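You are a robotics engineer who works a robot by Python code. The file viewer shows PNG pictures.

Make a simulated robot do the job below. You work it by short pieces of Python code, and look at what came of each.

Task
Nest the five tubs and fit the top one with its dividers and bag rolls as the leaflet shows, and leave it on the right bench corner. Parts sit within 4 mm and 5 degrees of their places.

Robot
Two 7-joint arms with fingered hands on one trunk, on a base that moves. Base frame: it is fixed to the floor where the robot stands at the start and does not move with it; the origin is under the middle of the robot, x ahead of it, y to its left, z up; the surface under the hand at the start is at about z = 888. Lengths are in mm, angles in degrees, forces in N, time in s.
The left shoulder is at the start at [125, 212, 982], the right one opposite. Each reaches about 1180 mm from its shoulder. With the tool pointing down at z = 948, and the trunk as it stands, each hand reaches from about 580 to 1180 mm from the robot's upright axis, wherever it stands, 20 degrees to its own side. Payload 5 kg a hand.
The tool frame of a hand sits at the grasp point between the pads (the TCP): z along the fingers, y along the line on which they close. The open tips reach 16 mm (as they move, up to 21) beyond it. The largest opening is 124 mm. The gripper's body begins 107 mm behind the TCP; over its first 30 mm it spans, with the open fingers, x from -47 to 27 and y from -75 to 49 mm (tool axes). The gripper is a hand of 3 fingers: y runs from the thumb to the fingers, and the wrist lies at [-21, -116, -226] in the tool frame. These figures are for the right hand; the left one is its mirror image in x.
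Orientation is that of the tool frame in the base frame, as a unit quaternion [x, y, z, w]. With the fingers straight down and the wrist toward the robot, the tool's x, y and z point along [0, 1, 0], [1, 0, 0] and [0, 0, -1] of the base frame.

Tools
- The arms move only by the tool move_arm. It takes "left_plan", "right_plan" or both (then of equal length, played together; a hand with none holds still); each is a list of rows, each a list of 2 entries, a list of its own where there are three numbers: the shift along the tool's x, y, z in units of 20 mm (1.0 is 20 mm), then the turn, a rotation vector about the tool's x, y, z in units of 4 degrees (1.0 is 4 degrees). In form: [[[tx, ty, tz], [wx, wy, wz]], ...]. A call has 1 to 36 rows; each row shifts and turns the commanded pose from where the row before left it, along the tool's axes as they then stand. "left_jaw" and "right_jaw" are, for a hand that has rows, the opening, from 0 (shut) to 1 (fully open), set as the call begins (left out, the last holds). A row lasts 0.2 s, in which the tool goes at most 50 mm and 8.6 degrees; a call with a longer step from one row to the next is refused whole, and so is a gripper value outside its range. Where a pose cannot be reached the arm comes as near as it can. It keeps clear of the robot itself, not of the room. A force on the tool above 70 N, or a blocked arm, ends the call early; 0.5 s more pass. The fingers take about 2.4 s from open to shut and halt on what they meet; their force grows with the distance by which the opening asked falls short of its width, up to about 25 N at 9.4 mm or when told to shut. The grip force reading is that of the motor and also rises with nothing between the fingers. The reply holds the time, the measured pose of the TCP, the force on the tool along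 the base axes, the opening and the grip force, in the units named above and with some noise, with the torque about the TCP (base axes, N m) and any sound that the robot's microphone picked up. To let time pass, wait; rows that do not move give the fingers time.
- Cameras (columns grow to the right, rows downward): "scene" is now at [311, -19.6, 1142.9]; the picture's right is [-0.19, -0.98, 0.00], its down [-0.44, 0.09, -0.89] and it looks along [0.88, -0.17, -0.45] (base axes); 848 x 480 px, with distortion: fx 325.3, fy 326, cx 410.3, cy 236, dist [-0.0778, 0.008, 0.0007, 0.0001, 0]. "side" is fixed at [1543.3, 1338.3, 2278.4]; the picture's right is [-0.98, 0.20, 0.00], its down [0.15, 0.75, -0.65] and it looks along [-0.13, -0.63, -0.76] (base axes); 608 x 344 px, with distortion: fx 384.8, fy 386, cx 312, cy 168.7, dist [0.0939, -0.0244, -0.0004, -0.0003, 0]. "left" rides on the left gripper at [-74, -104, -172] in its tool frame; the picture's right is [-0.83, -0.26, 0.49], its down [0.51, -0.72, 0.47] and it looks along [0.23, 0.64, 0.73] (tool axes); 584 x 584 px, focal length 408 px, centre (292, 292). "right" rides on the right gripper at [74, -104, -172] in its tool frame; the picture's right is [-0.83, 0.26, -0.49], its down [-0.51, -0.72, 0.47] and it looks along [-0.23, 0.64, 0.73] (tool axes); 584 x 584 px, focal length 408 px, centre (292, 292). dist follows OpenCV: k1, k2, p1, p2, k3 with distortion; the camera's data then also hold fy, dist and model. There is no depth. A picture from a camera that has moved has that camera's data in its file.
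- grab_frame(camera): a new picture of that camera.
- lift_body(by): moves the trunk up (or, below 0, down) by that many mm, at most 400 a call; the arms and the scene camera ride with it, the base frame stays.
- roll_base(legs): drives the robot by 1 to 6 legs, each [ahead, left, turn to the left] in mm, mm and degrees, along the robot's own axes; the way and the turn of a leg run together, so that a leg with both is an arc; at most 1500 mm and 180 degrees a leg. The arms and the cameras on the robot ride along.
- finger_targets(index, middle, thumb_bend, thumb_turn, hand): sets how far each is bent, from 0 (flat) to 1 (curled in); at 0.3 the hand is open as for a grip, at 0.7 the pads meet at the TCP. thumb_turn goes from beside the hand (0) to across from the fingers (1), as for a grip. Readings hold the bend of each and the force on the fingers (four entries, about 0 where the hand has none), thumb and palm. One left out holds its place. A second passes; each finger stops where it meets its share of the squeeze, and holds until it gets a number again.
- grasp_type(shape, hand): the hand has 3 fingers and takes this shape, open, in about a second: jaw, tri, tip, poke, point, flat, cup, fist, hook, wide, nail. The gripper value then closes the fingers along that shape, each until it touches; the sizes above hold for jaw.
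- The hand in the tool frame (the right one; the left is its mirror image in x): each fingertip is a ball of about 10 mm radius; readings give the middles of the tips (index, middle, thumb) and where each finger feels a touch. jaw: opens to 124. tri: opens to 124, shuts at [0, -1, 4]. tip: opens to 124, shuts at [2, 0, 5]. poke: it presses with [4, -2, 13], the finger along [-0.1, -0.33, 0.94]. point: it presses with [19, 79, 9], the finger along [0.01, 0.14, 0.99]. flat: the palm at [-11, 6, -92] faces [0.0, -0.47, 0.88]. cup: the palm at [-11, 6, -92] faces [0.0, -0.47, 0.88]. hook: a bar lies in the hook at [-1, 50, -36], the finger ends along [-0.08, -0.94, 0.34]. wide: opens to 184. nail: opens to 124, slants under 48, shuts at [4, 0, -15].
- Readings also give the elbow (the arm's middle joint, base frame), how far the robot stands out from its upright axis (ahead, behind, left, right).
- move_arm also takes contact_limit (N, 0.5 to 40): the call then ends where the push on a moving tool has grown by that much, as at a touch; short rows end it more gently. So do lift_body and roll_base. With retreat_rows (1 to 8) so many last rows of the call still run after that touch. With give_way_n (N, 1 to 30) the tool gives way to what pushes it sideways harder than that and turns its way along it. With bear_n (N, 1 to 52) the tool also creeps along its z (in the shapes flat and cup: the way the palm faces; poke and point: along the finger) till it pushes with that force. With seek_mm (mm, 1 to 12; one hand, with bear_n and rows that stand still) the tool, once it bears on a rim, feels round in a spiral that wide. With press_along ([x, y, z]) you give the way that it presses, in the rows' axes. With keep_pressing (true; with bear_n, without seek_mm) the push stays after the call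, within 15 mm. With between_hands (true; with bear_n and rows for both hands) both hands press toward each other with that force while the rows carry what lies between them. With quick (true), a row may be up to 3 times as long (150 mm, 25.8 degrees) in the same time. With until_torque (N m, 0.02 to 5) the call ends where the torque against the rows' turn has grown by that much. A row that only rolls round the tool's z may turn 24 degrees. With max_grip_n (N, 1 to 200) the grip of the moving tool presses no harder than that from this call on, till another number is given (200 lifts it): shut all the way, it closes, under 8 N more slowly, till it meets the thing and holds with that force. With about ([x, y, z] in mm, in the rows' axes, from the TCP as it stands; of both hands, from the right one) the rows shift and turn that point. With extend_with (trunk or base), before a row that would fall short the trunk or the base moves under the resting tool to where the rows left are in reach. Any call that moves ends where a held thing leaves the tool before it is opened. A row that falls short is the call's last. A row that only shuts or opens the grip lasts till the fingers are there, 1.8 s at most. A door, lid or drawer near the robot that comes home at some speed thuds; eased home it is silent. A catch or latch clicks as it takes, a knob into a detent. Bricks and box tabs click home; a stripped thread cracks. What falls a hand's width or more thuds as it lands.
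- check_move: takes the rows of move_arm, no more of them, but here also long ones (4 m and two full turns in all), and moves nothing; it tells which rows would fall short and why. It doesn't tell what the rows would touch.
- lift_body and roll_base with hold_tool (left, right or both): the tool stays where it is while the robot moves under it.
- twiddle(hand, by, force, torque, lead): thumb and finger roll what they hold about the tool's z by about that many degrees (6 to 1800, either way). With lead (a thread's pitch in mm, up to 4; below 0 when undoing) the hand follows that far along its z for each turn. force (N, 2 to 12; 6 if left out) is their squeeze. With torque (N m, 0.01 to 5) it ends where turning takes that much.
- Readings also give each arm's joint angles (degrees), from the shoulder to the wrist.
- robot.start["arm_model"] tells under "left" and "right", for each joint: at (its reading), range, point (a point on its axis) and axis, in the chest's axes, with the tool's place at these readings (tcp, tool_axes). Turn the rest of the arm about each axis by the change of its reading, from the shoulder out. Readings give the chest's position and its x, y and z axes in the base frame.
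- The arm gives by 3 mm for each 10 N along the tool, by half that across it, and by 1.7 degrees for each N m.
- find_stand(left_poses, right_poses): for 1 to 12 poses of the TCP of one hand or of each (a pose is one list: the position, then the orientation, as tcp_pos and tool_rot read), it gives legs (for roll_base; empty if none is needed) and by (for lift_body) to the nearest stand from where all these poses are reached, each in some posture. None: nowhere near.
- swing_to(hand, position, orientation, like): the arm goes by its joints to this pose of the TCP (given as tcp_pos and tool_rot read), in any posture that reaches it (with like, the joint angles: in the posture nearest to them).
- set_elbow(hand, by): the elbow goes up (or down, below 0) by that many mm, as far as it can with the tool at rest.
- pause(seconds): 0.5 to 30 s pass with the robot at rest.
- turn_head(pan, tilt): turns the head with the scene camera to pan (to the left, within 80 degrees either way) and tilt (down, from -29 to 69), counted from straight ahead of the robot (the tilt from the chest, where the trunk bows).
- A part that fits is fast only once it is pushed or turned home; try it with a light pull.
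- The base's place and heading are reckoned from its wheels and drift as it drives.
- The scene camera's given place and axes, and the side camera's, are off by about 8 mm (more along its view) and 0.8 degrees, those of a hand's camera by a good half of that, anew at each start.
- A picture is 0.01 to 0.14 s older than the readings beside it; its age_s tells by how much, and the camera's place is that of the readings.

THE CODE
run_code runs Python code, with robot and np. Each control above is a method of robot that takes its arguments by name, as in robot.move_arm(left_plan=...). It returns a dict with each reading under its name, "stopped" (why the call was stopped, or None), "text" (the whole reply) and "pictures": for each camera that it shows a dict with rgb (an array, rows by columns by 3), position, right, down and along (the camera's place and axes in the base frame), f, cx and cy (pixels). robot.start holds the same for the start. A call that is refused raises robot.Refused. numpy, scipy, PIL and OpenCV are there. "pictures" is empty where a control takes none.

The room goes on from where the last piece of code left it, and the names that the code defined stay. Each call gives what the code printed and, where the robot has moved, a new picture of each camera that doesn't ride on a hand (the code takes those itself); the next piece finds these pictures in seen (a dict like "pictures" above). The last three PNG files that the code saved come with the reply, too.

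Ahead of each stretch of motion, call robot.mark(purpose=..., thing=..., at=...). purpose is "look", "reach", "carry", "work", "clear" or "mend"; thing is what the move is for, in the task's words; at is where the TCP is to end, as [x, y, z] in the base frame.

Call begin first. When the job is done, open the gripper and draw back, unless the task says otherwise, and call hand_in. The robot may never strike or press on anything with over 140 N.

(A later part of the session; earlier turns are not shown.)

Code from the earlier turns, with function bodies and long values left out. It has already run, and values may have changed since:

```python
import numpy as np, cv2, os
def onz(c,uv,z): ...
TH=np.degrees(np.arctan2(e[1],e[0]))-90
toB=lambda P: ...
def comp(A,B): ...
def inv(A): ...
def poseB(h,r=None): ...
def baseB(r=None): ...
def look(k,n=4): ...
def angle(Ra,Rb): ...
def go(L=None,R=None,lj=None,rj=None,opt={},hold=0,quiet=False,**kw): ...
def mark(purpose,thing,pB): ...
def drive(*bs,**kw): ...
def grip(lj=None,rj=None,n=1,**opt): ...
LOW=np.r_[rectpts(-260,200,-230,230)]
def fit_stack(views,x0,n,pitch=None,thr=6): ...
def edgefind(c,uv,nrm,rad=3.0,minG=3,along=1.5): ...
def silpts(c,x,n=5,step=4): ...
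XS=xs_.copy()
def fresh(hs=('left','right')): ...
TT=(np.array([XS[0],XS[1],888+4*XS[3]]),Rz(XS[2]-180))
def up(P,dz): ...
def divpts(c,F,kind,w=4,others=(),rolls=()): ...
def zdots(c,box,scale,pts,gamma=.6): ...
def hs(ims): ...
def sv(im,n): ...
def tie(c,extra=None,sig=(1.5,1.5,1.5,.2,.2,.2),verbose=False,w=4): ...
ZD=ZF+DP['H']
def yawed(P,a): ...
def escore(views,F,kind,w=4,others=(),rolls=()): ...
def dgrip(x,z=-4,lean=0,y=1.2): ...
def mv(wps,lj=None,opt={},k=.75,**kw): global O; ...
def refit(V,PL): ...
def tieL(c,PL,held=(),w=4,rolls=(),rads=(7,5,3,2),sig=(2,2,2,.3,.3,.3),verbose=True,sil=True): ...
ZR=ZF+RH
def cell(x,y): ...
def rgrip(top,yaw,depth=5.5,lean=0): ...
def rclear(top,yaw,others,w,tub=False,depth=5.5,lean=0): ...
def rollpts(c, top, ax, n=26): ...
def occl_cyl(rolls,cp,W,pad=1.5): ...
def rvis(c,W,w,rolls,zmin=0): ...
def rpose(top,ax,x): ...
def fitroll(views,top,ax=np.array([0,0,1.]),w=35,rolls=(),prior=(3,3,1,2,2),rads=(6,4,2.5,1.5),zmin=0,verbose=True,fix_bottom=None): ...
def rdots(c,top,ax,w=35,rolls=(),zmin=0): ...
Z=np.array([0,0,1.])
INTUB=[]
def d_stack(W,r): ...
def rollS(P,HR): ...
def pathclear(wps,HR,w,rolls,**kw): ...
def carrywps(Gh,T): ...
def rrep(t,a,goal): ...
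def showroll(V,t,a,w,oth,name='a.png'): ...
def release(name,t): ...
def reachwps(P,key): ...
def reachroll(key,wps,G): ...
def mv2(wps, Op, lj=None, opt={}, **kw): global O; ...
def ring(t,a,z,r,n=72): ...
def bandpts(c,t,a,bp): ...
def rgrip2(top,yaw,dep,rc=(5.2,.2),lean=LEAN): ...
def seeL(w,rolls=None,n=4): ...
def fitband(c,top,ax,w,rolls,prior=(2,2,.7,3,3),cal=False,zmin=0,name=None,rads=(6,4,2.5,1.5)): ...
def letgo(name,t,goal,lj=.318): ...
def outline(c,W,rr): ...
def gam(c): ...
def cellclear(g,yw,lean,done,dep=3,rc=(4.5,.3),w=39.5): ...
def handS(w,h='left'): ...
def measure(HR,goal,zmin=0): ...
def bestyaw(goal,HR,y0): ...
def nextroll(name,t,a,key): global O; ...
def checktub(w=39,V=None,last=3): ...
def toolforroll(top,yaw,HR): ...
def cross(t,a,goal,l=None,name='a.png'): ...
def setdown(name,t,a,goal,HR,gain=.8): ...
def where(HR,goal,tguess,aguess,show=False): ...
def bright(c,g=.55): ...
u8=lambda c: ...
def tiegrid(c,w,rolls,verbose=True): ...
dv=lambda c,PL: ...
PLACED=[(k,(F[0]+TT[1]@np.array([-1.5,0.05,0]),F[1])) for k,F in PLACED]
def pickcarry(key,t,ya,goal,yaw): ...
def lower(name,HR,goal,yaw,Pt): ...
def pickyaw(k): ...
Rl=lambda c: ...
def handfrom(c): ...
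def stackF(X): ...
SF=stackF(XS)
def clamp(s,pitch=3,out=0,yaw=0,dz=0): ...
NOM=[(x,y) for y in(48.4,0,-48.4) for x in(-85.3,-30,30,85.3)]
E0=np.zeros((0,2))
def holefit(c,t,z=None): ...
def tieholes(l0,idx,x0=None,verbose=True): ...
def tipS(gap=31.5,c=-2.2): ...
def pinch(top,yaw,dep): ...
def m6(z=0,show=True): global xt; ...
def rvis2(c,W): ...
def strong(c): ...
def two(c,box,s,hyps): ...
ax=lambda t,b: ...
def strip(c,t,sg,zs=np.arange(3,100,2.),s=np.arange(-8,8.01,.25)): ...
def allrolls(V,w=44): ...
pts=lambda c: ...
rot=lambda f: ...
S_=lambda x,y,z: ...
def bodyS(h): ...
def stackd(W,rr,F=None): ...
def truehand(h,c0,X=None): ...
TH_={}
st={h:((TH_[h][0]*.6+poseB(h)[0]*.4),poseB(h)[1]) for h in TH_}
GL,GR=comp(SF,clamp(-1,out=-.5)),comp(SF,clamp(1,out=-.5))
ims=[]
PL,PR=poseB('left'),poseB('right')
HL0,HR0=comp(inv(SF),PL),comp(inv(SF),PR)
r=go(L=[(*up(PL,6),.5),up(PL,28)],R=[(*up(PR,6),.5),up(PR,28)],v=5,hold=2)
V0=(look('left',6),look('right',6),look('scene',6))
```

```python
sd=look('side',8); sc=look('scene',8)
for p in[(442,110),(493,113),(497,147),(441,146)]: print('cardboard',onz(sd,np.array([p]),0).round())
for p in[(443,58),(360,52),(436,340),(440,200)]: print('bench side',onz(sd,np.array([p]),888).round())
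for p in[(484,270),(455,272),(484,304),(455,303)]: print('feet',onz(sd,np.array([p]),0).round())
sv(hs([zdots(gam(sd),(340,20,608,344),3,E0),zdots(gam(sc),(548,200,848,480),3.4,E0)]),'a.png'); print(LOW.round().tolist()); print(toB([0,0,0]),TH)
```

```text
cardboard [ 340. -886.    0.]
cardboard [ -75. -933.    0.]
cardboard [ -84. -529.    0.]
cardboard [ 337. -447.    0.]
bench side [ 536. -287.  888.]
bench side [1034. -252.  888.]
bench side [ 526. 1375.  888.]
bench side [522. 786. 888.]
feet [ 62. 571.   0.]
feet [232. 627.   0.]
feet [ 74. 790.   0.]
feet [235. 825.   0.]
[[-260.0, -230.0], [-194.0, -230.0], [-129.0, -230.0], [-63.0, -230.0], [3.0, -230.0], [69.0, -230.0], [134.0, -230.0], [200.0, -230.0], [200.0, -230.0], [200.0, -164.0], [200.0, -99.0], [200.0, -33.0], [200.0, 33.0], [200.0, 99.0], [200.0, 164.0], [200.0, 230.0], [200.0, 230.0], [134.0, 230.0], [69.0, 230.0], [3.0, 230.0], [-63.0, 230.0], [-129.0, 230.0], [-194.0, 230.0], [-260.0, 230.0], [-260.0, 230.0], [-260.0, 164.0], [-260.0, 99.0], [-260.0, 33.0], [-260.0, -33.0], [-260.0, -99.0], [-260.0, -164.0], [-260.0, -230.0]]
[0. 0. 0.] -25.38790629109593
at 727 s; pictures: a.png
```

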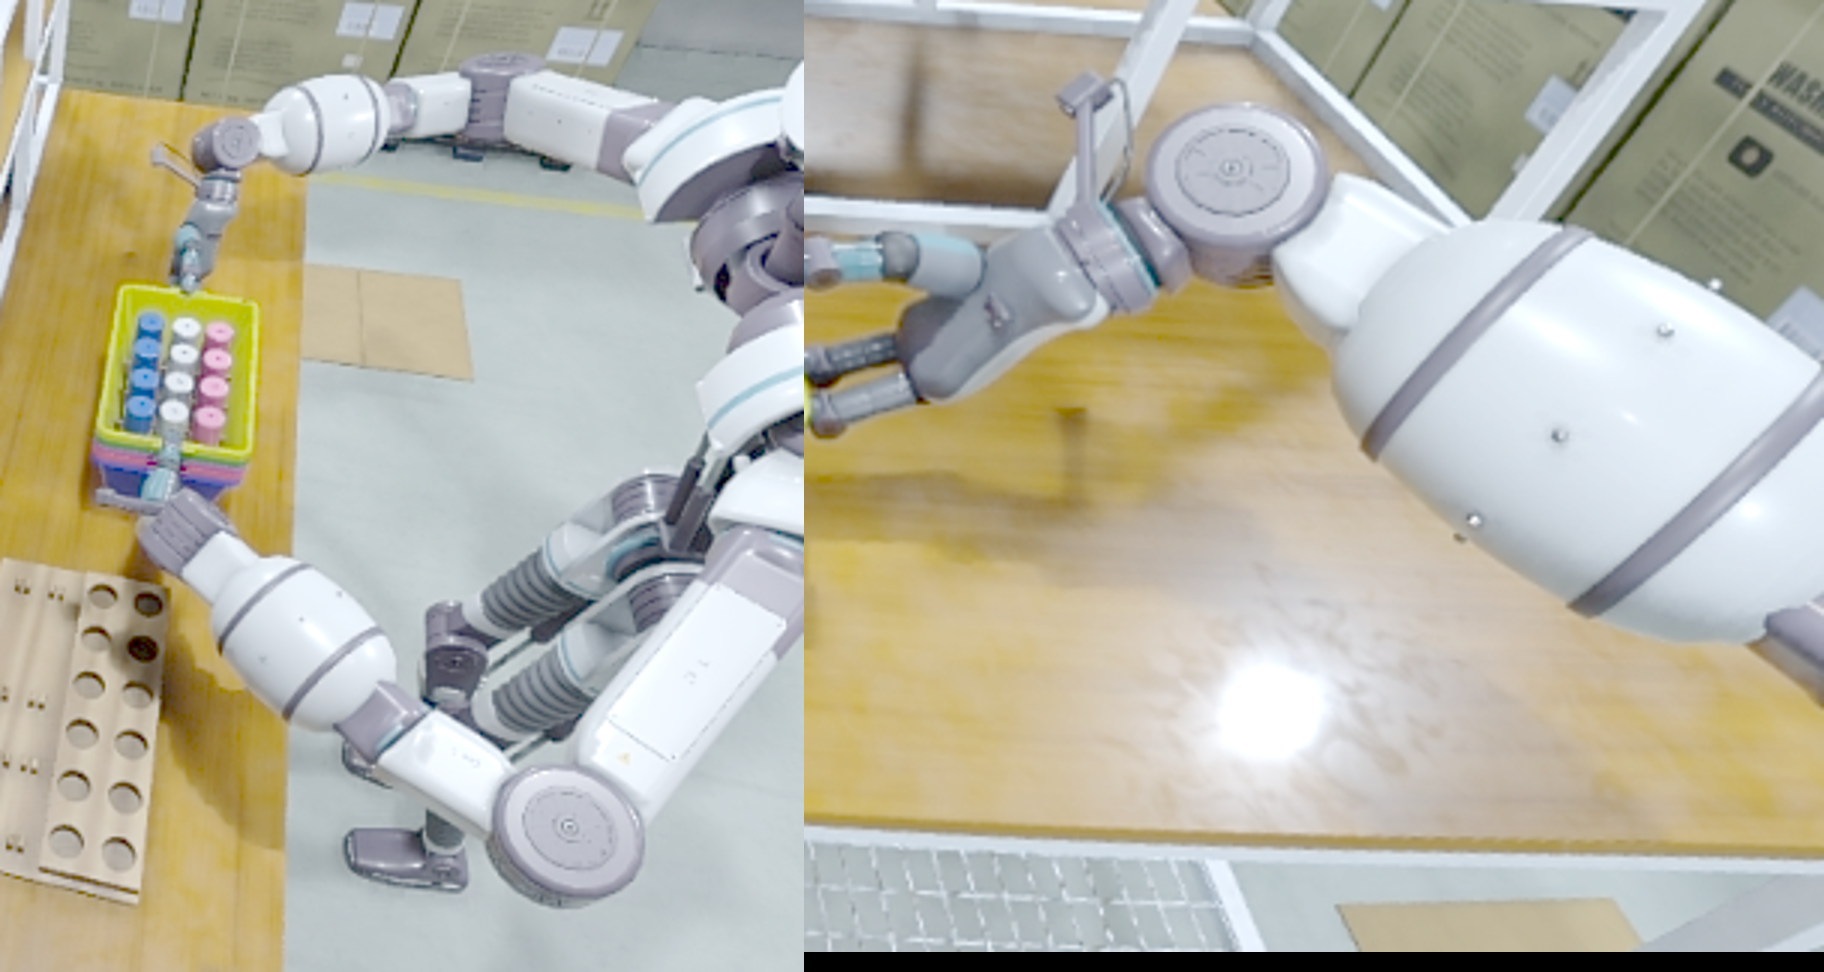

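```python
fresh(); mark('carry','stack of tubs',poseB('left')[0]+[-46,-752,-24])
b0=baseB(); r=drive(np.array([b0[0]-35,b0[1]-725,b0[2]]))
for h in('left','right'): print(h,r[h+'_fingertips'],r[h+'_touch'],r.get(h+'_mean force'))
fresh(); V0=(look('left',6),look('right',6),look('scene',6))
sv(hs([zdots(gam(V0[0]),(0,0,584,584),1.2,E0),zdots(gam(V0[1]),(0,0,584,584),1.2,E0),zdots(gam(V0[2]),(350,225,580,385),2.3,E0)]),'a.png')
```

```text
stopped: None | clock 751.7 | base [128.2, 41.2, -23.7] | out [712.0, 260.0, 685.0, 711.0] | trunk [-557.0, 6.0]
left tcpB [ 719.   213.4 1066. ] F [2.9, 6.3, -11.1] M [0.36, -0.18, 0.0] w 58.7 gf 25.5 ff [19.6, 15.1, 0.1, 0.1, 20.8, 0.1] q [58.5, 56.2, -59.5, 104.0, 109.0, -60.7, 121.3]
right tcpB [ 729.9 -100.1 1066. ] F [-2.7, -6.4, -11.9] M [-0.42, 0.13, -0.01] w 59.3 gf 24.9 ff [19.8, 11.8, 0.1, 0.0, 18.9, 0.0] q [52.3, 61.5, -50.6, 99.3, 114.1, -68.1, 111.5]
left_touch: [[-8.1, 34.6, 6.1], [14.4, 34.5, 6.6], [0.1, -32.4, 4.1]]
right_touch: [[8.3, 36.5, 7.5], [-16.1, 36.4, 6.6], [0.1, -30.8, 4.1]]
baseB [98.2 92.2  1.7] asked [ 91.6 104.9   1.6]
left [[-8.4, 40.4, 5.2], [15.7, 40.8, 5.7], [-0.3, -41.4, 3.5]] [[-8.1, 34.6, 6.1], [14.4, 34.5, 6.6], [0.1, -32.4, 4.1]] None
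right [[8.6, 41.4, 4.9], [-16.3, 43.6, 4.4], [0.3, -38.8, 2.6]] [[8.3, 36.5, 7.5], [-16.1, 36.4, 6.6], [0.1, -30.8, 4.1]] None
at 753 s; pictures: scene, side, a.png
```

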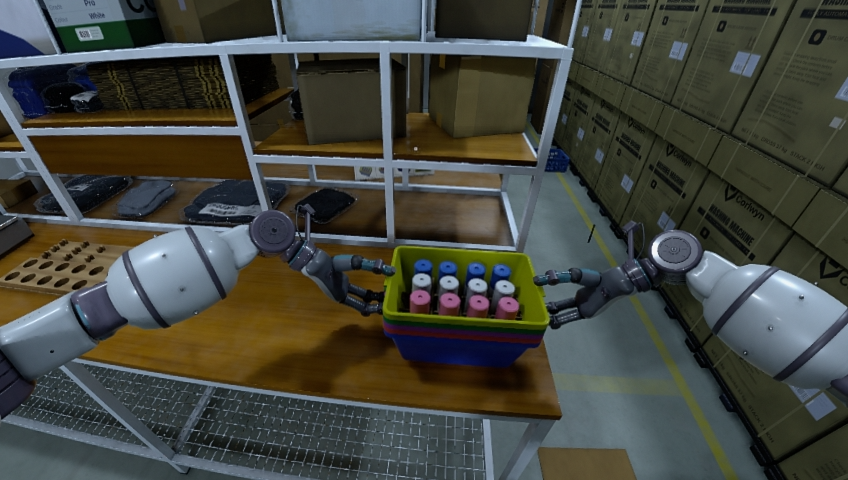

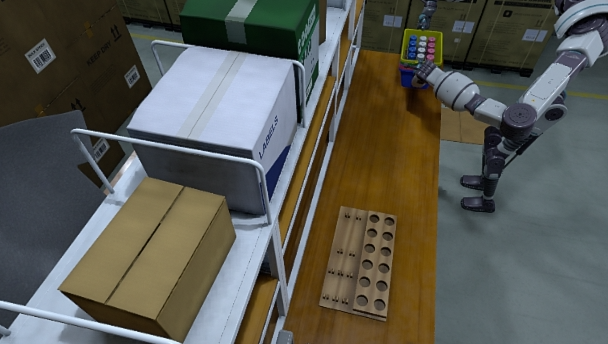

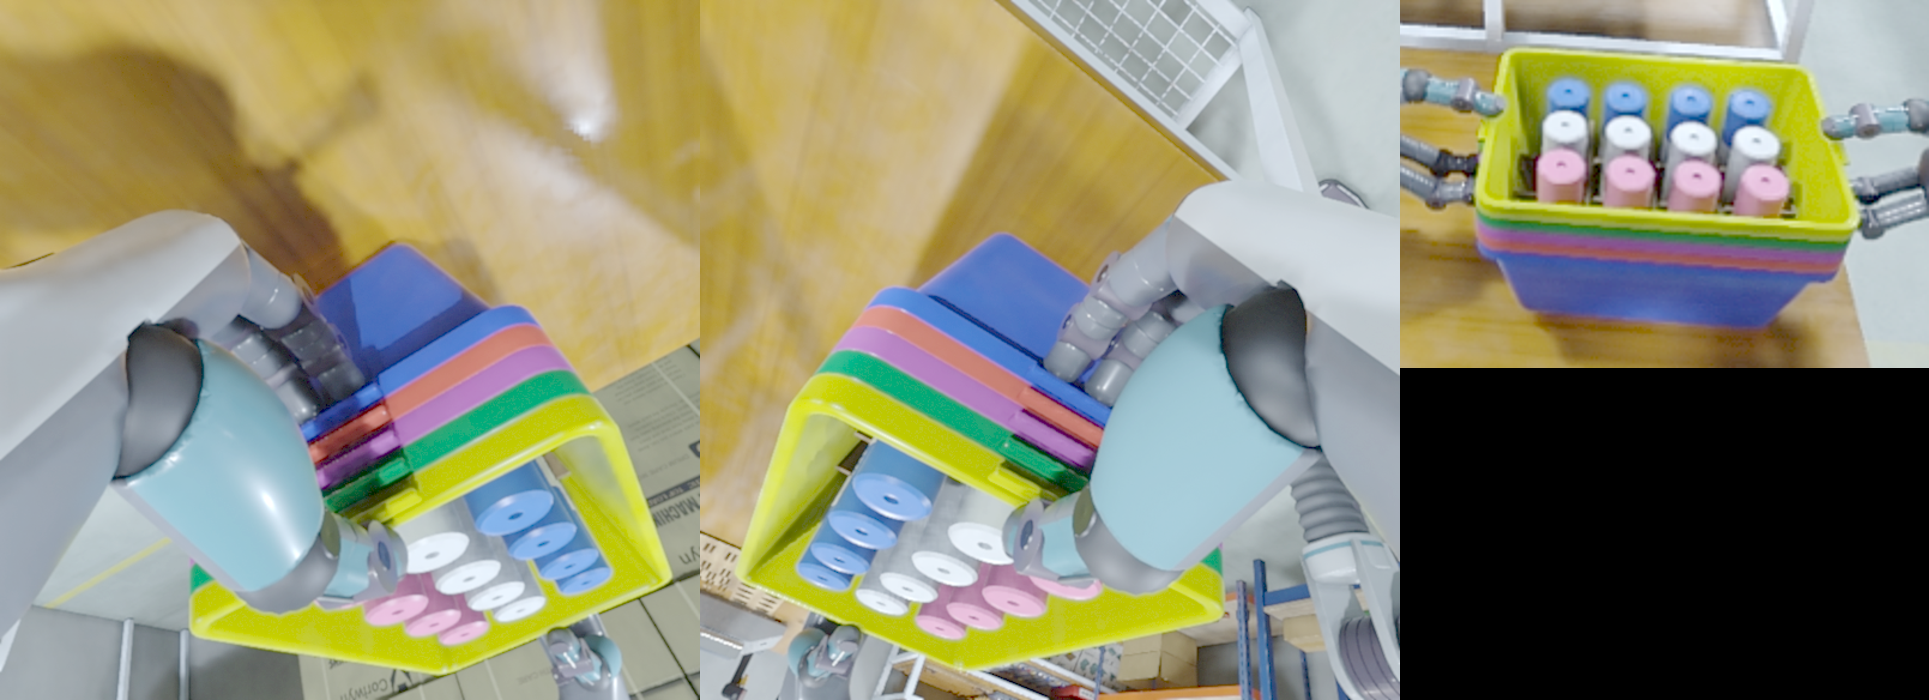

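```python
sc=V0[2]; fresh(); PL,PR=poseB('left'),poseB('right')
FL,FR=comp(PL,inv(HL0)),comp(PR,inv(HR0)); ctr=(FL[0]+FR[0])/2; dx=(PR[0]-PL[0]); print(FL[0],FR[0],np.degrees(np.arctan2(dx[1],dx[0])))
def edgeline(c,a,b,n=30,rad=3):
    a,b=np.array(a,float),np.array(b,float); uv=a+np.linspace(0,1,n)[:,None]*(b-a); d=(b-a)/np.linalg.norm(b-a); nr=np.tile([d[1],-d[0]],(n,1))
    e,ok,g=edgefind(c,uv,nr,rad,minG=3); return e[ok]
sv(hs([zdots(gam(sc),(380,320,600,450),5.5,E0),zdots(gam(V0[1]),(230,0,450,170),3.4,E0)]),'a.png')
for p in[(560,415),(400,403),(250,385),(545,345),(553,380)]: print(p,onz(sc,np.array(p),888).round())
for p in[(250,0),(400,118),(430,142)]: print('right cam',p,onz(V0[1],np.array(p),888).round())
```

```text
[718.2  56.7 911.9] [719.2  54.4 907. ] -88.4405596688734
(560, 415) [ 566. -164.  888.]
(400, 403) [557. 164. 888.]
(250, 385) [550. 494. 888.]
(545, 345) [ 737. -166.  888.]
(553, 380) [ 644. -166.  888.]
right cam (250, 0) [ 855. -161.  888.]
right cam (400, 118) [ 733. -165.  888.]
right cam (430, 142) [ 705. -166.  888.]
at 755 s; pictures: a.png
```

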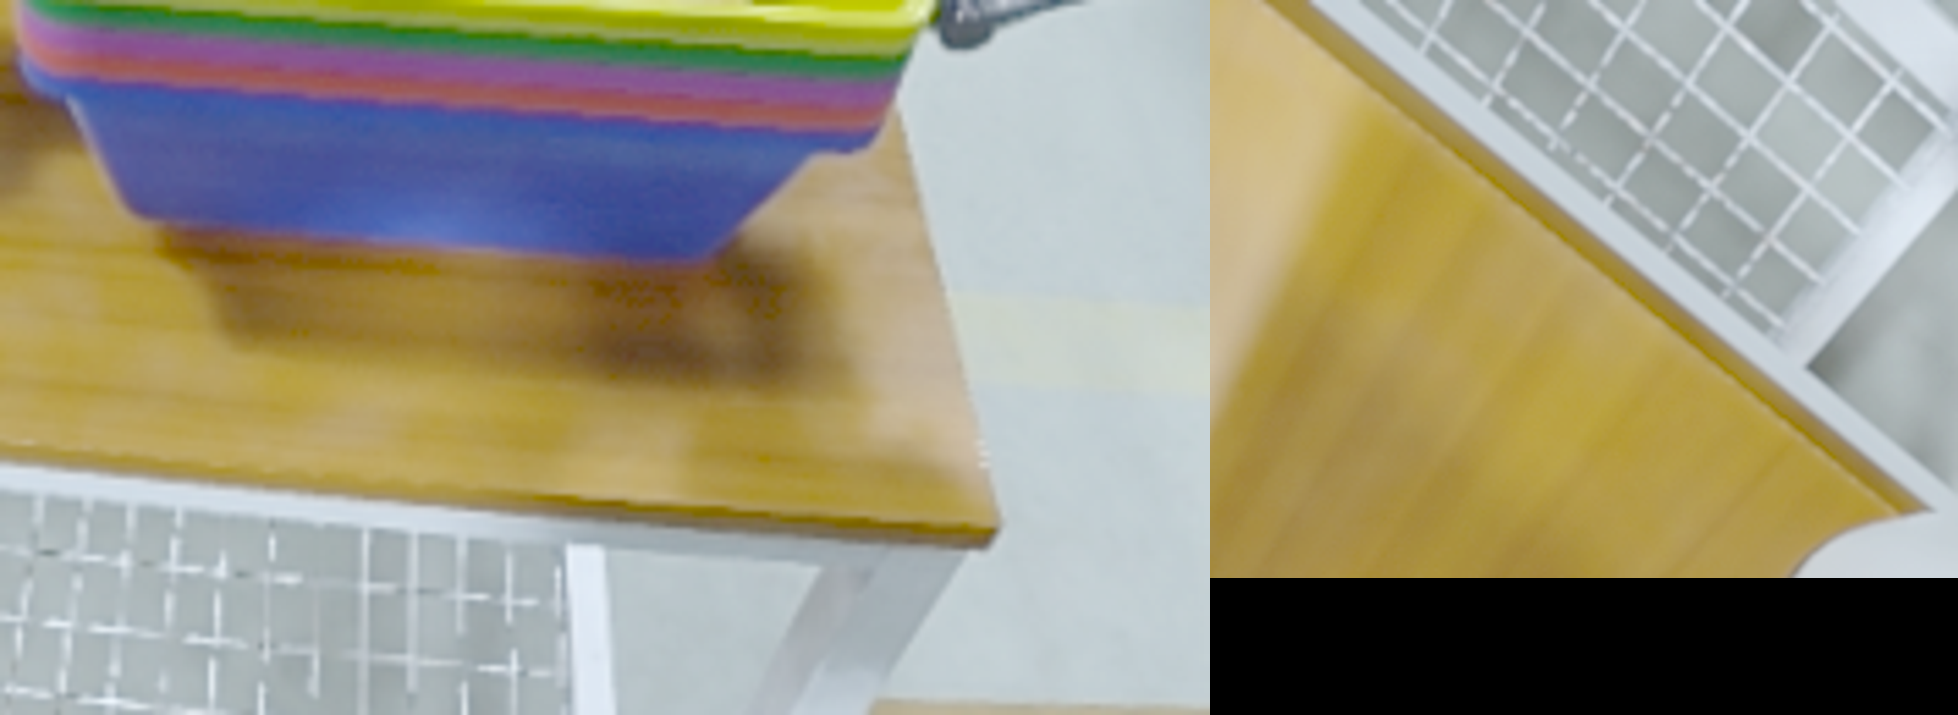

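```python
d=SF[1]@np.array([30,-7,0.]); sh=lambda P,f,z:(P[0]+d*f-[0,0,z],P[1])
mark('carry','stack of tubs',PL[0]+d-[0,0,24])
r=go(L=[sh(PL,1,11),(*sh(PL,1,15),.4)],R=[sh(PR,1,11),(*sh(PR,1,15),.4)],v=6,quiet=True); print(r['stopped'],r['left_wrist_force'],r['right_wrist_force'])
fresh(); P1,P2=poseB('left'),poseB('right')
r=go(L=[up(P1,-14)],R=[up(P2,-14)],v=2,blend=0,opt=dict(contact_limit=10),hold=2)
for h in('left','right'): print(h,r[h+'_fingertips'],r[h+'_touch'],r.get(h+'_mean force'))
```

```text
None [3.0, 6.5, -11.0] [-2.7, -7.9, -12.3]
stopped: stopped in row 9 (left hand): the force on the tool changed by as much as was asked; the commanded pose now lies on the row's line, as far along as the tool got | clock 759.6 | base [128.1, 41.3, -23.7] | out [704.0, 260.0, 673.0, 715.0] | trunk [-558.0, 6.0]
left tcpB [ 713.   184.5 1039.5] F [1.4, 2.0, 3.2] M [0.09, -0.09, -0.01] w 58.0 gf 24.9 ff [13.8, 8.3, 0.1, 0.0, 25.9, 0.1] q [56.8, 53.8, -60.6, 104.2, 106.0, -58.1, 122.4]
right tcpB [ 721.6 -129.7 1042.1] F [-1.5, -2.5, 3.1] M [-0.12, 0.06, 0.02] w 60.1 gf 13.2 ff [6.0, 3.2, 0.0, 0.0, 11.7, 0.1] q [49.2, 62.8, -49.7, 96.9, 116.0, -68.2, 106.4]
left_mean force: [5.99, 8.05, 3.18]
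left_touch: [[-8.9, 30.4, 5.8], [15.8, 29.9, 5.8], [0.0, -36.6, 3.7]]
right_mean force: [-1.4, -6.25, 1.77]
right_touch: [[9.1, 31.7, 8.0], [-16.4, 31.7, 7.6], [-0.4, -35.3, 4.1]]
left joints allow a turn about the tool's z of: [70.0, -90.0]
right joints allow a turn about the tool's z of: [100.0, -250.0]
stopped in row 9 (left hand): the force on the tool changed by as much as was asked; the commanded pose now lies on the row's line, as far along as the tool got
left 9 rows, err [0.2 2.  2.8] 0.5
right 9 rows, err [-0.5  0.4  6. ] 0.7
left [[-8.8, 36.5, 5.7], [15.8, 37.2, 5.6], [0.1, -43.6, 3.9]] [[-8.9, 30.4, 5.8], [15.8, 29.9, 5.8], [0.0, -36.6, 3.7]] [5.99, 8.05, 3.18]
right [[9.1, 38.9, 5.1], [-16.4, 39.2, 4.5], [0.2, -43.5, 3.8]] [[9.1, 31.7, 8.0], [-16.4, 31.7, 7.6], [-0.4, -35.3, 4.1]] [-1.4, -6.25, 1.77]
at 760 s; pictures: scene, side
```

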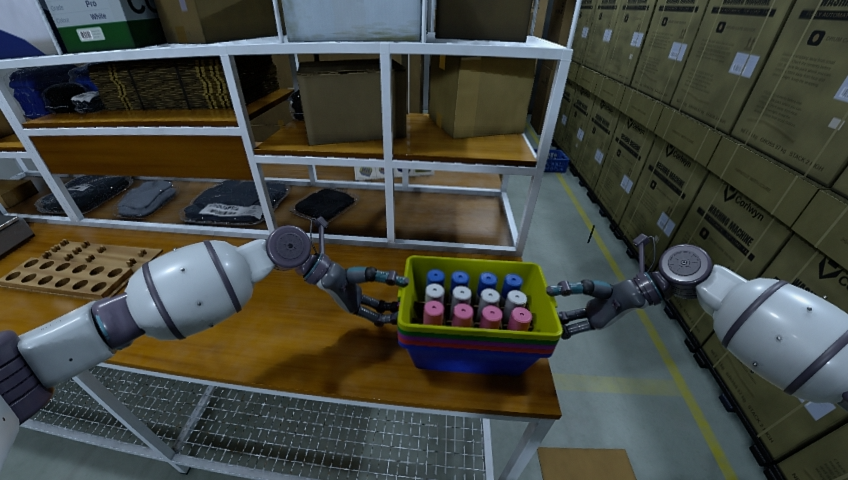

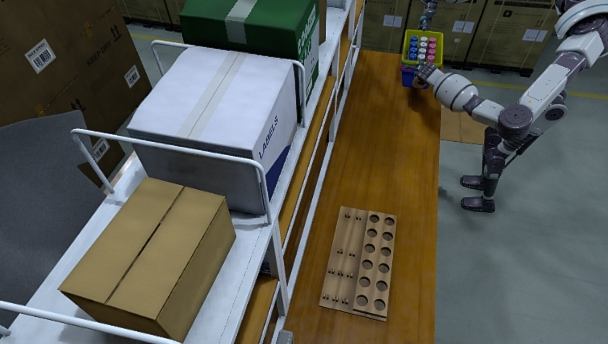

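```python
fresh(); PL,PR=poseB('left'),poseB('right'); ex=SF[1][:,0]
mark('clear','stack of tubs',PL[0]-ex*110+[0,0,110])
r=grip(lj=.72,rj=.72,n=1); print(r.get('left_touch'),r.get('right_touch'))
if min(r['left_grip_width'],r['right_grip_width'])>80:
    fresh(); PL,PR=poseB('left'),poseB('right')
    r=go(L=[(PL[0]-ex*35,PL[1],.5),(PL[0]-ex*75+[0,0,25],PL[1]),(PL[0]-ex*110+[0,0,110],PL[1])],R=[(PR[0]+ex*35,PR[1],.5),(PR[0]+ex*75+[0,0,25],PR[1]),(PR[0]+ex*110+[0,0,110],PR[1])],v=30)
fresh(); V0=(look('left',10),look('right',10),look('scene',10))
sv(hs([zdots(gam(V0[0]),(150,200,584,584),1.6,E0),zdots(gam(V0[1]),(0,200,434,584),1.6,E0),zdots(gam(V0[2]),(385,245,575,425),3,E0)]),'a.png')
```

```text
stopped: None | clock 763.8 | base [128.2, 41.3, -23.7] | out [704.0, 260.0, 673.0, 716.0] | trunk [-557.0, 6.0]
left tcpB [ 712.   185.  1040.8] F [-0.2, -0.6, 0.0] M [0.01, -0.01, -0.01] w 89.4 gf 0.0 ff [0.1, 0.0, 0.0, 0.1, 0.0, 0.0] q [56.8, 53.8, -60.6, 104.3, 106.1, -58.0, 122.5]
right tcpB [ 722.5 -131.2 1043.2] F [0.1, 0.8, 0.6] M [-0.03, 0.03, 0.03] w 88.7 gf 0.1 ff [0.0, 0.0, 0.1, 0.0, 0.1, 0.0] q [49.5, 63.1, -49.8, 97.3, 115.4, -68.3, 106.9]
left_mean force: [0.94, 0.99, 0.19]
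right_mean force: [-1.01, -2.13, 1.34]
left joints allow a turn about the tool's z of: [70.0, -90.0]
right joints allow a turn about the tool's z of: [100.0, -250.0]
left tips [[-8.9, 54.0, 5.3], [15.3, 54.8, 5.3], [-0.2, -55.8, 3.4]] bend [0.41, 0.41, 0.41, 0.99]
right tips [[8.1, 54.0, 4.3], [-16.7, 53.2, 5.0], [0.3, -56.1, 4.7]] bend [0.41, 0.41, 0.41, 0.99]
None None
stopped: None | clock 766.1 | base [128.2, 41.3, -23.7] | out [704.0, 260.0, 720.0, 736.0] | trunk [-557.0, 6.0]
left tcpB [ 708.7  294.5 1152.7] F [-0.2, -0.3, 0.2] M [0.02, 0.01, -0.01] w 89.4 gf 0.1 ff [0.1, 0.1, 0.0, 0.0, 0.1, 0.0] q [60.8, 64.0, -53.8, 104.6, 117.5, -68.1, 118.5]
right tcpB [ 725.3 -240.2 1150.8] F [0.2, -1.3, 0.6] M [-0.04, 0.03, -0.02] w 88.7 gf 0.0 ff [0.1, 0.0, 0.0, 0.1, 0.1, 0.0] q [52.9, 69.9, -43.4, 92.3, 123.8, -80.5, 103.4]
left joints allow a turn about the tool's z of: [280.0, -90.0]
right joints allow a turn about the tool's z of: [70.0, -210.0]
left 9 rows, err [0.5 2.1 1.4] 0.0
right 9 rows, err [ 0.3 -0.2 -4.1] 0.9
at 766 s; pictures: scene, side, a.png
```

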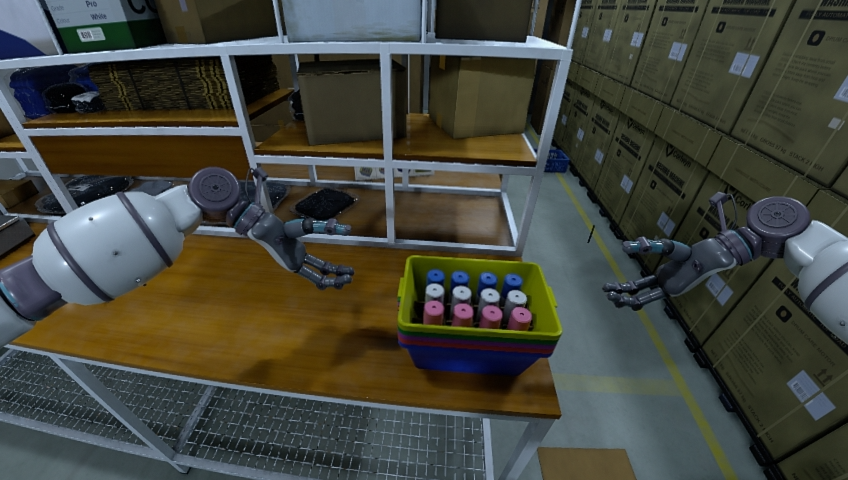

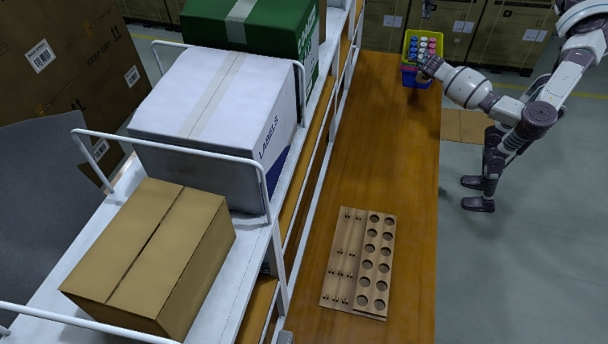

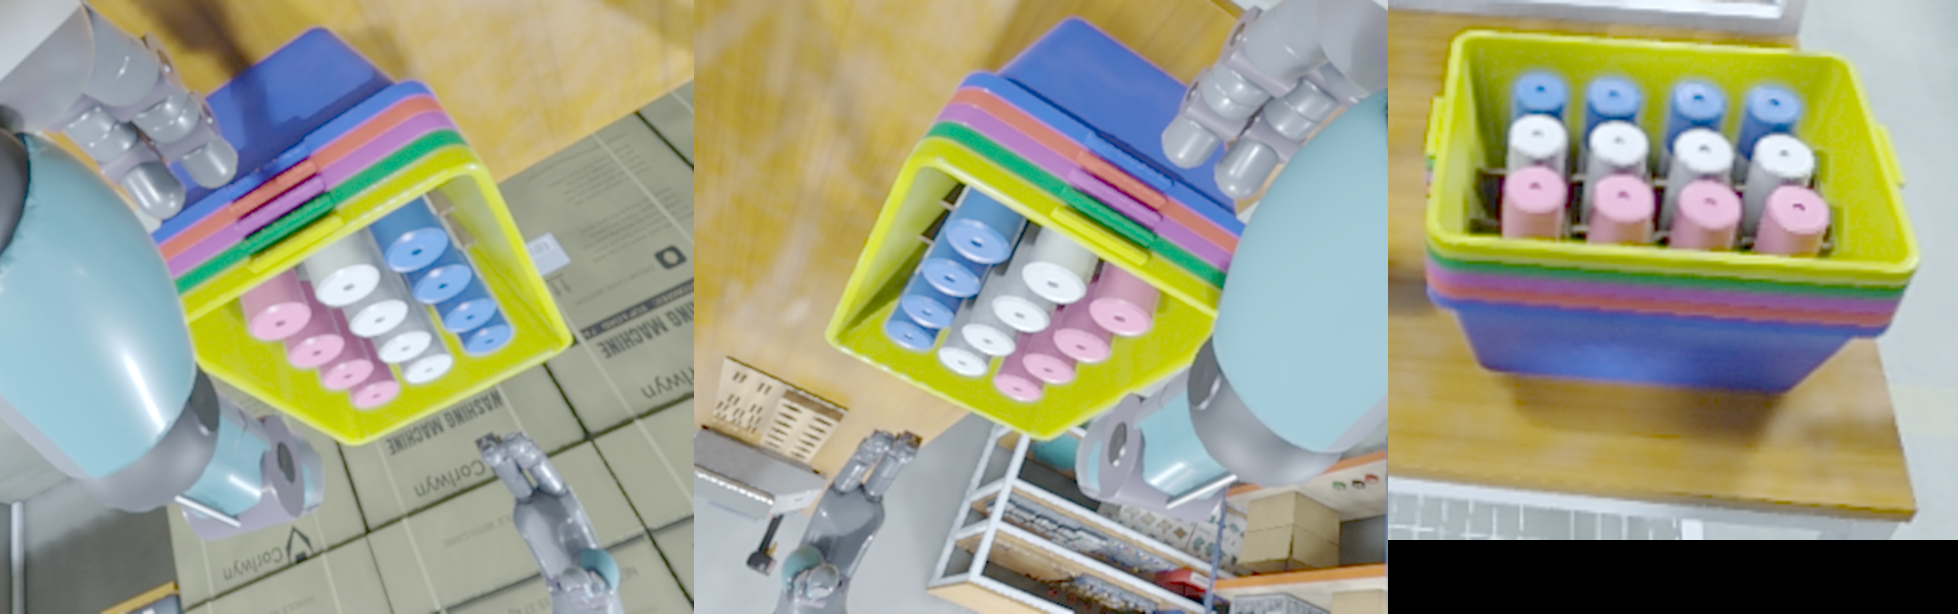

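```python
XS_old,TT_old,PL_old,IN_old=np.array(XS).copy(),TT,list(PLACED),[t.copy() for t in INTUB]
X=np.array([711.5,26.5,91.6,13.98])
for rad in(6,4,2.5):
    vs=[]
    for c in V0:
        uv,nr=silpts(c,X); e,ok,g=edgefind(c,uv,nr,rad*(.5 if c['k']=='scene' else 1)); vs.append((c,e[ok]))
    X=fit_stack(vs,X[:3],5,None if rad<3 else 13.98,thr=3)
print('pitch',X[3]); X[3]=13.98; XS=X
D=comp(stackF(XS),inv(stackF(XS_old))); TT=comp(D,TT_old); PLACED=[(k,comp(D,F)) for k,F in PL_old]; INTUB=[D[0]+D[1]@t for t in IN_old]
V=tuple(tie(c,sig=(3,3,3,.3,.3,.3),verbose=True) for c in V0)
print('before',np.array([((t-TT[0])@TT[1])[:2]-n for t,n in zip(INTUB,NOM)]).round(1).tolist())
allrolls(V,89)
for i,t in enumerate(INTUB):
    tt,aa=fitroll(V,t,Z,w=89,rolls=INTUB[:i]+INTUB[i+1:],prior=(2,2,2,2,2),rads=(2.5,1.5),zmin=ZD,verbose=False); print(i,(((tt-TT[0])@TT[1])[:2]-NOM[i]).round(1),round(tt[2]-ZR,1),round(float(np.degrees(np.arccos(aa[2]))),1),end=' | ')
pts=lambda c:np.concatenate([rdots(c,t,Z,89,[o for o in INTUB if o is not t],ZD) for t in INTUB]+[divpts(c,F,k,89,others=[(k2,Fo) for k2,Fo in PLACED if Fo is not F],rolls=INTUB) for k,F in PLACED]+[silpts(c,XS)[0]])
sv(hs([zdots(gam(V[0]),(280,270,520,490),2.6,pts(V[0])),zdots(gam(V[1]),(70,270,310,490),2.6,pts(V[1])),zdots(gam(V[2]),(395,250,570,385),4,pts(V[2]))]),'a.png')
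cn=onz(V[2],np.array((561.3,415.5)),888); print('\ncorner',cn.round(),'centre from corner',((np.r_[XS[:2],888]-cn)@TT[1]).round())
```

```text
stack [713.2  27.3  91.7  14. ] res 0.52 312
stack [713.2  27.4  91.7  14. ] res 0.51 314
stack [713.2  27.7  91.7  14.2] res 0.39 312
pitch 14.163540079932554
tie left [-0.15, -1.66, 1.6, -0.04, 0.01, 0.7] [0.3 0.8]
tie right [1.48, -0.13, 0.32, 0.12, -0.12, 0.05] [0.1 0.5]
tie scene [-0.29, 0.04, 0.36, 0.03, 0.0, 0.11] [0.2 0.4]
before [[0.9, -0.4], [-1.2, -0.5], [0.7, 0.7], [-0.3, 0.3], [0.3, 2.3], [0.6, 0.6], [-0.5, -2.2], [-1.0, -2.1], [-0.5, 1.2], [2.4, 0.1], [-1.6, -1.1], [-0.1, -0.7]]
[[0.5, -0.8], [-1.0, -1.0], [0.4, 0.3], [-0.1, -0.0], [0.1, 2.3], [1.2, 0.4], [-0.6, -1.9], [-0.8, -2.4], [-0.4, 2.3], [2.1, -0.2], [-1.9, -0.9], [-0.2, -0.8]] [0.9 1.4 0.5 0.1 2.3 1.2 2.  2.5 2.3 2.1 2.2 0.8]
0 [ 1.6 -0.8] 0.7 3.6 | 1 [-0.7 -0.7] 0.6 1.7 | 2 [0.3 0.4] 0.8 0.4 | 3 [0. 0.] 1.1 0.3 | 4 [0.9 2.4] 0.4 3.3 | 5 [1.4 0.4] 0.6 0.6 | 6 [-0.5 -2.2] 0.6 0.8 | 7 [-0.5 -2.4] 0.9 1.1 | 8 [0.2 2.5] 0.4 2.5 | 9 [ 2.7 -0.1] 0.3 3.3 | 10 [-1.4 -0.6] 0.6 2.4 | 11 [ 0.1 -0.7] 0.8 0.9 | 
corner [ 563. -166.  888.] centre from corner [-189.  156.    0.]
at 766 s; pictures: a.png
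```

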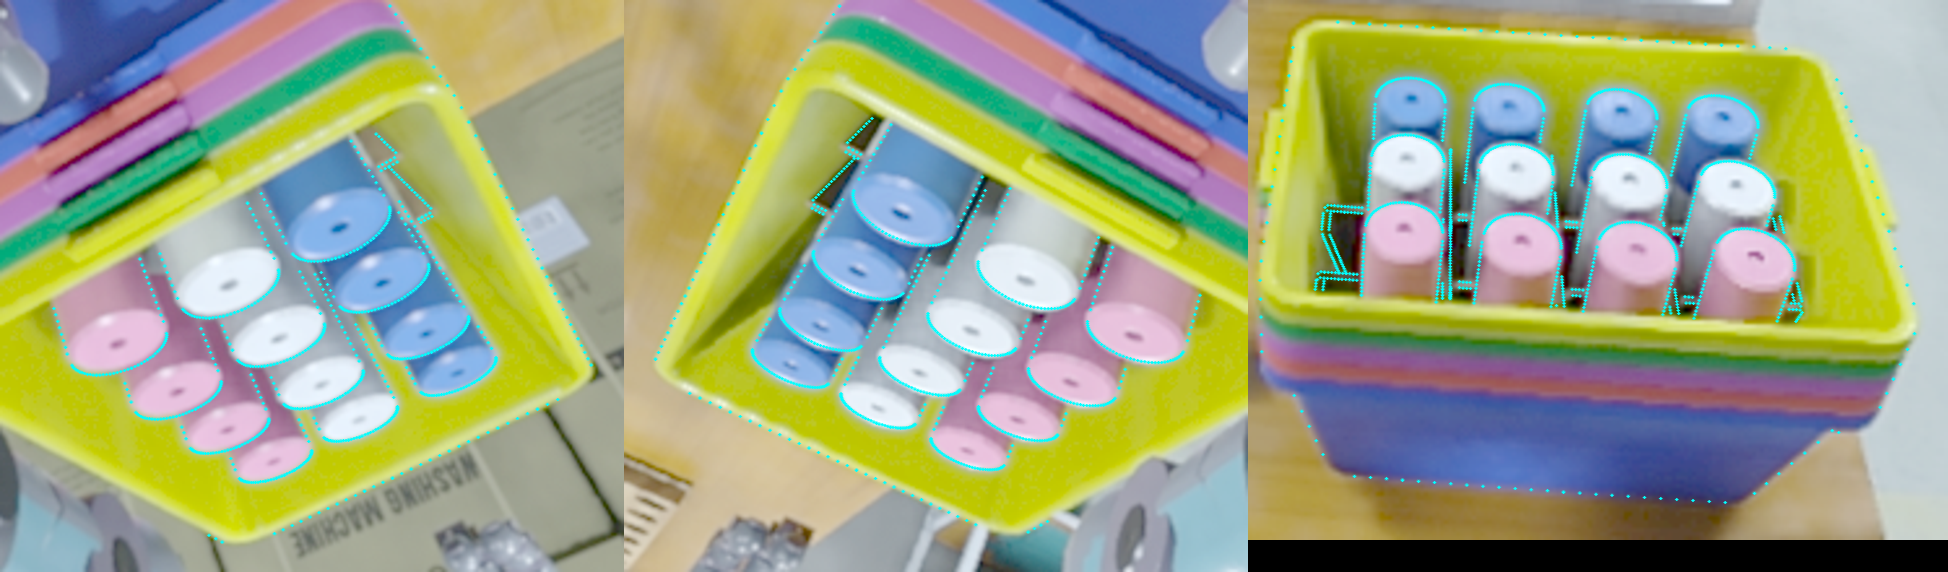

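Request:
hand_in()

```text
Handed in.
```

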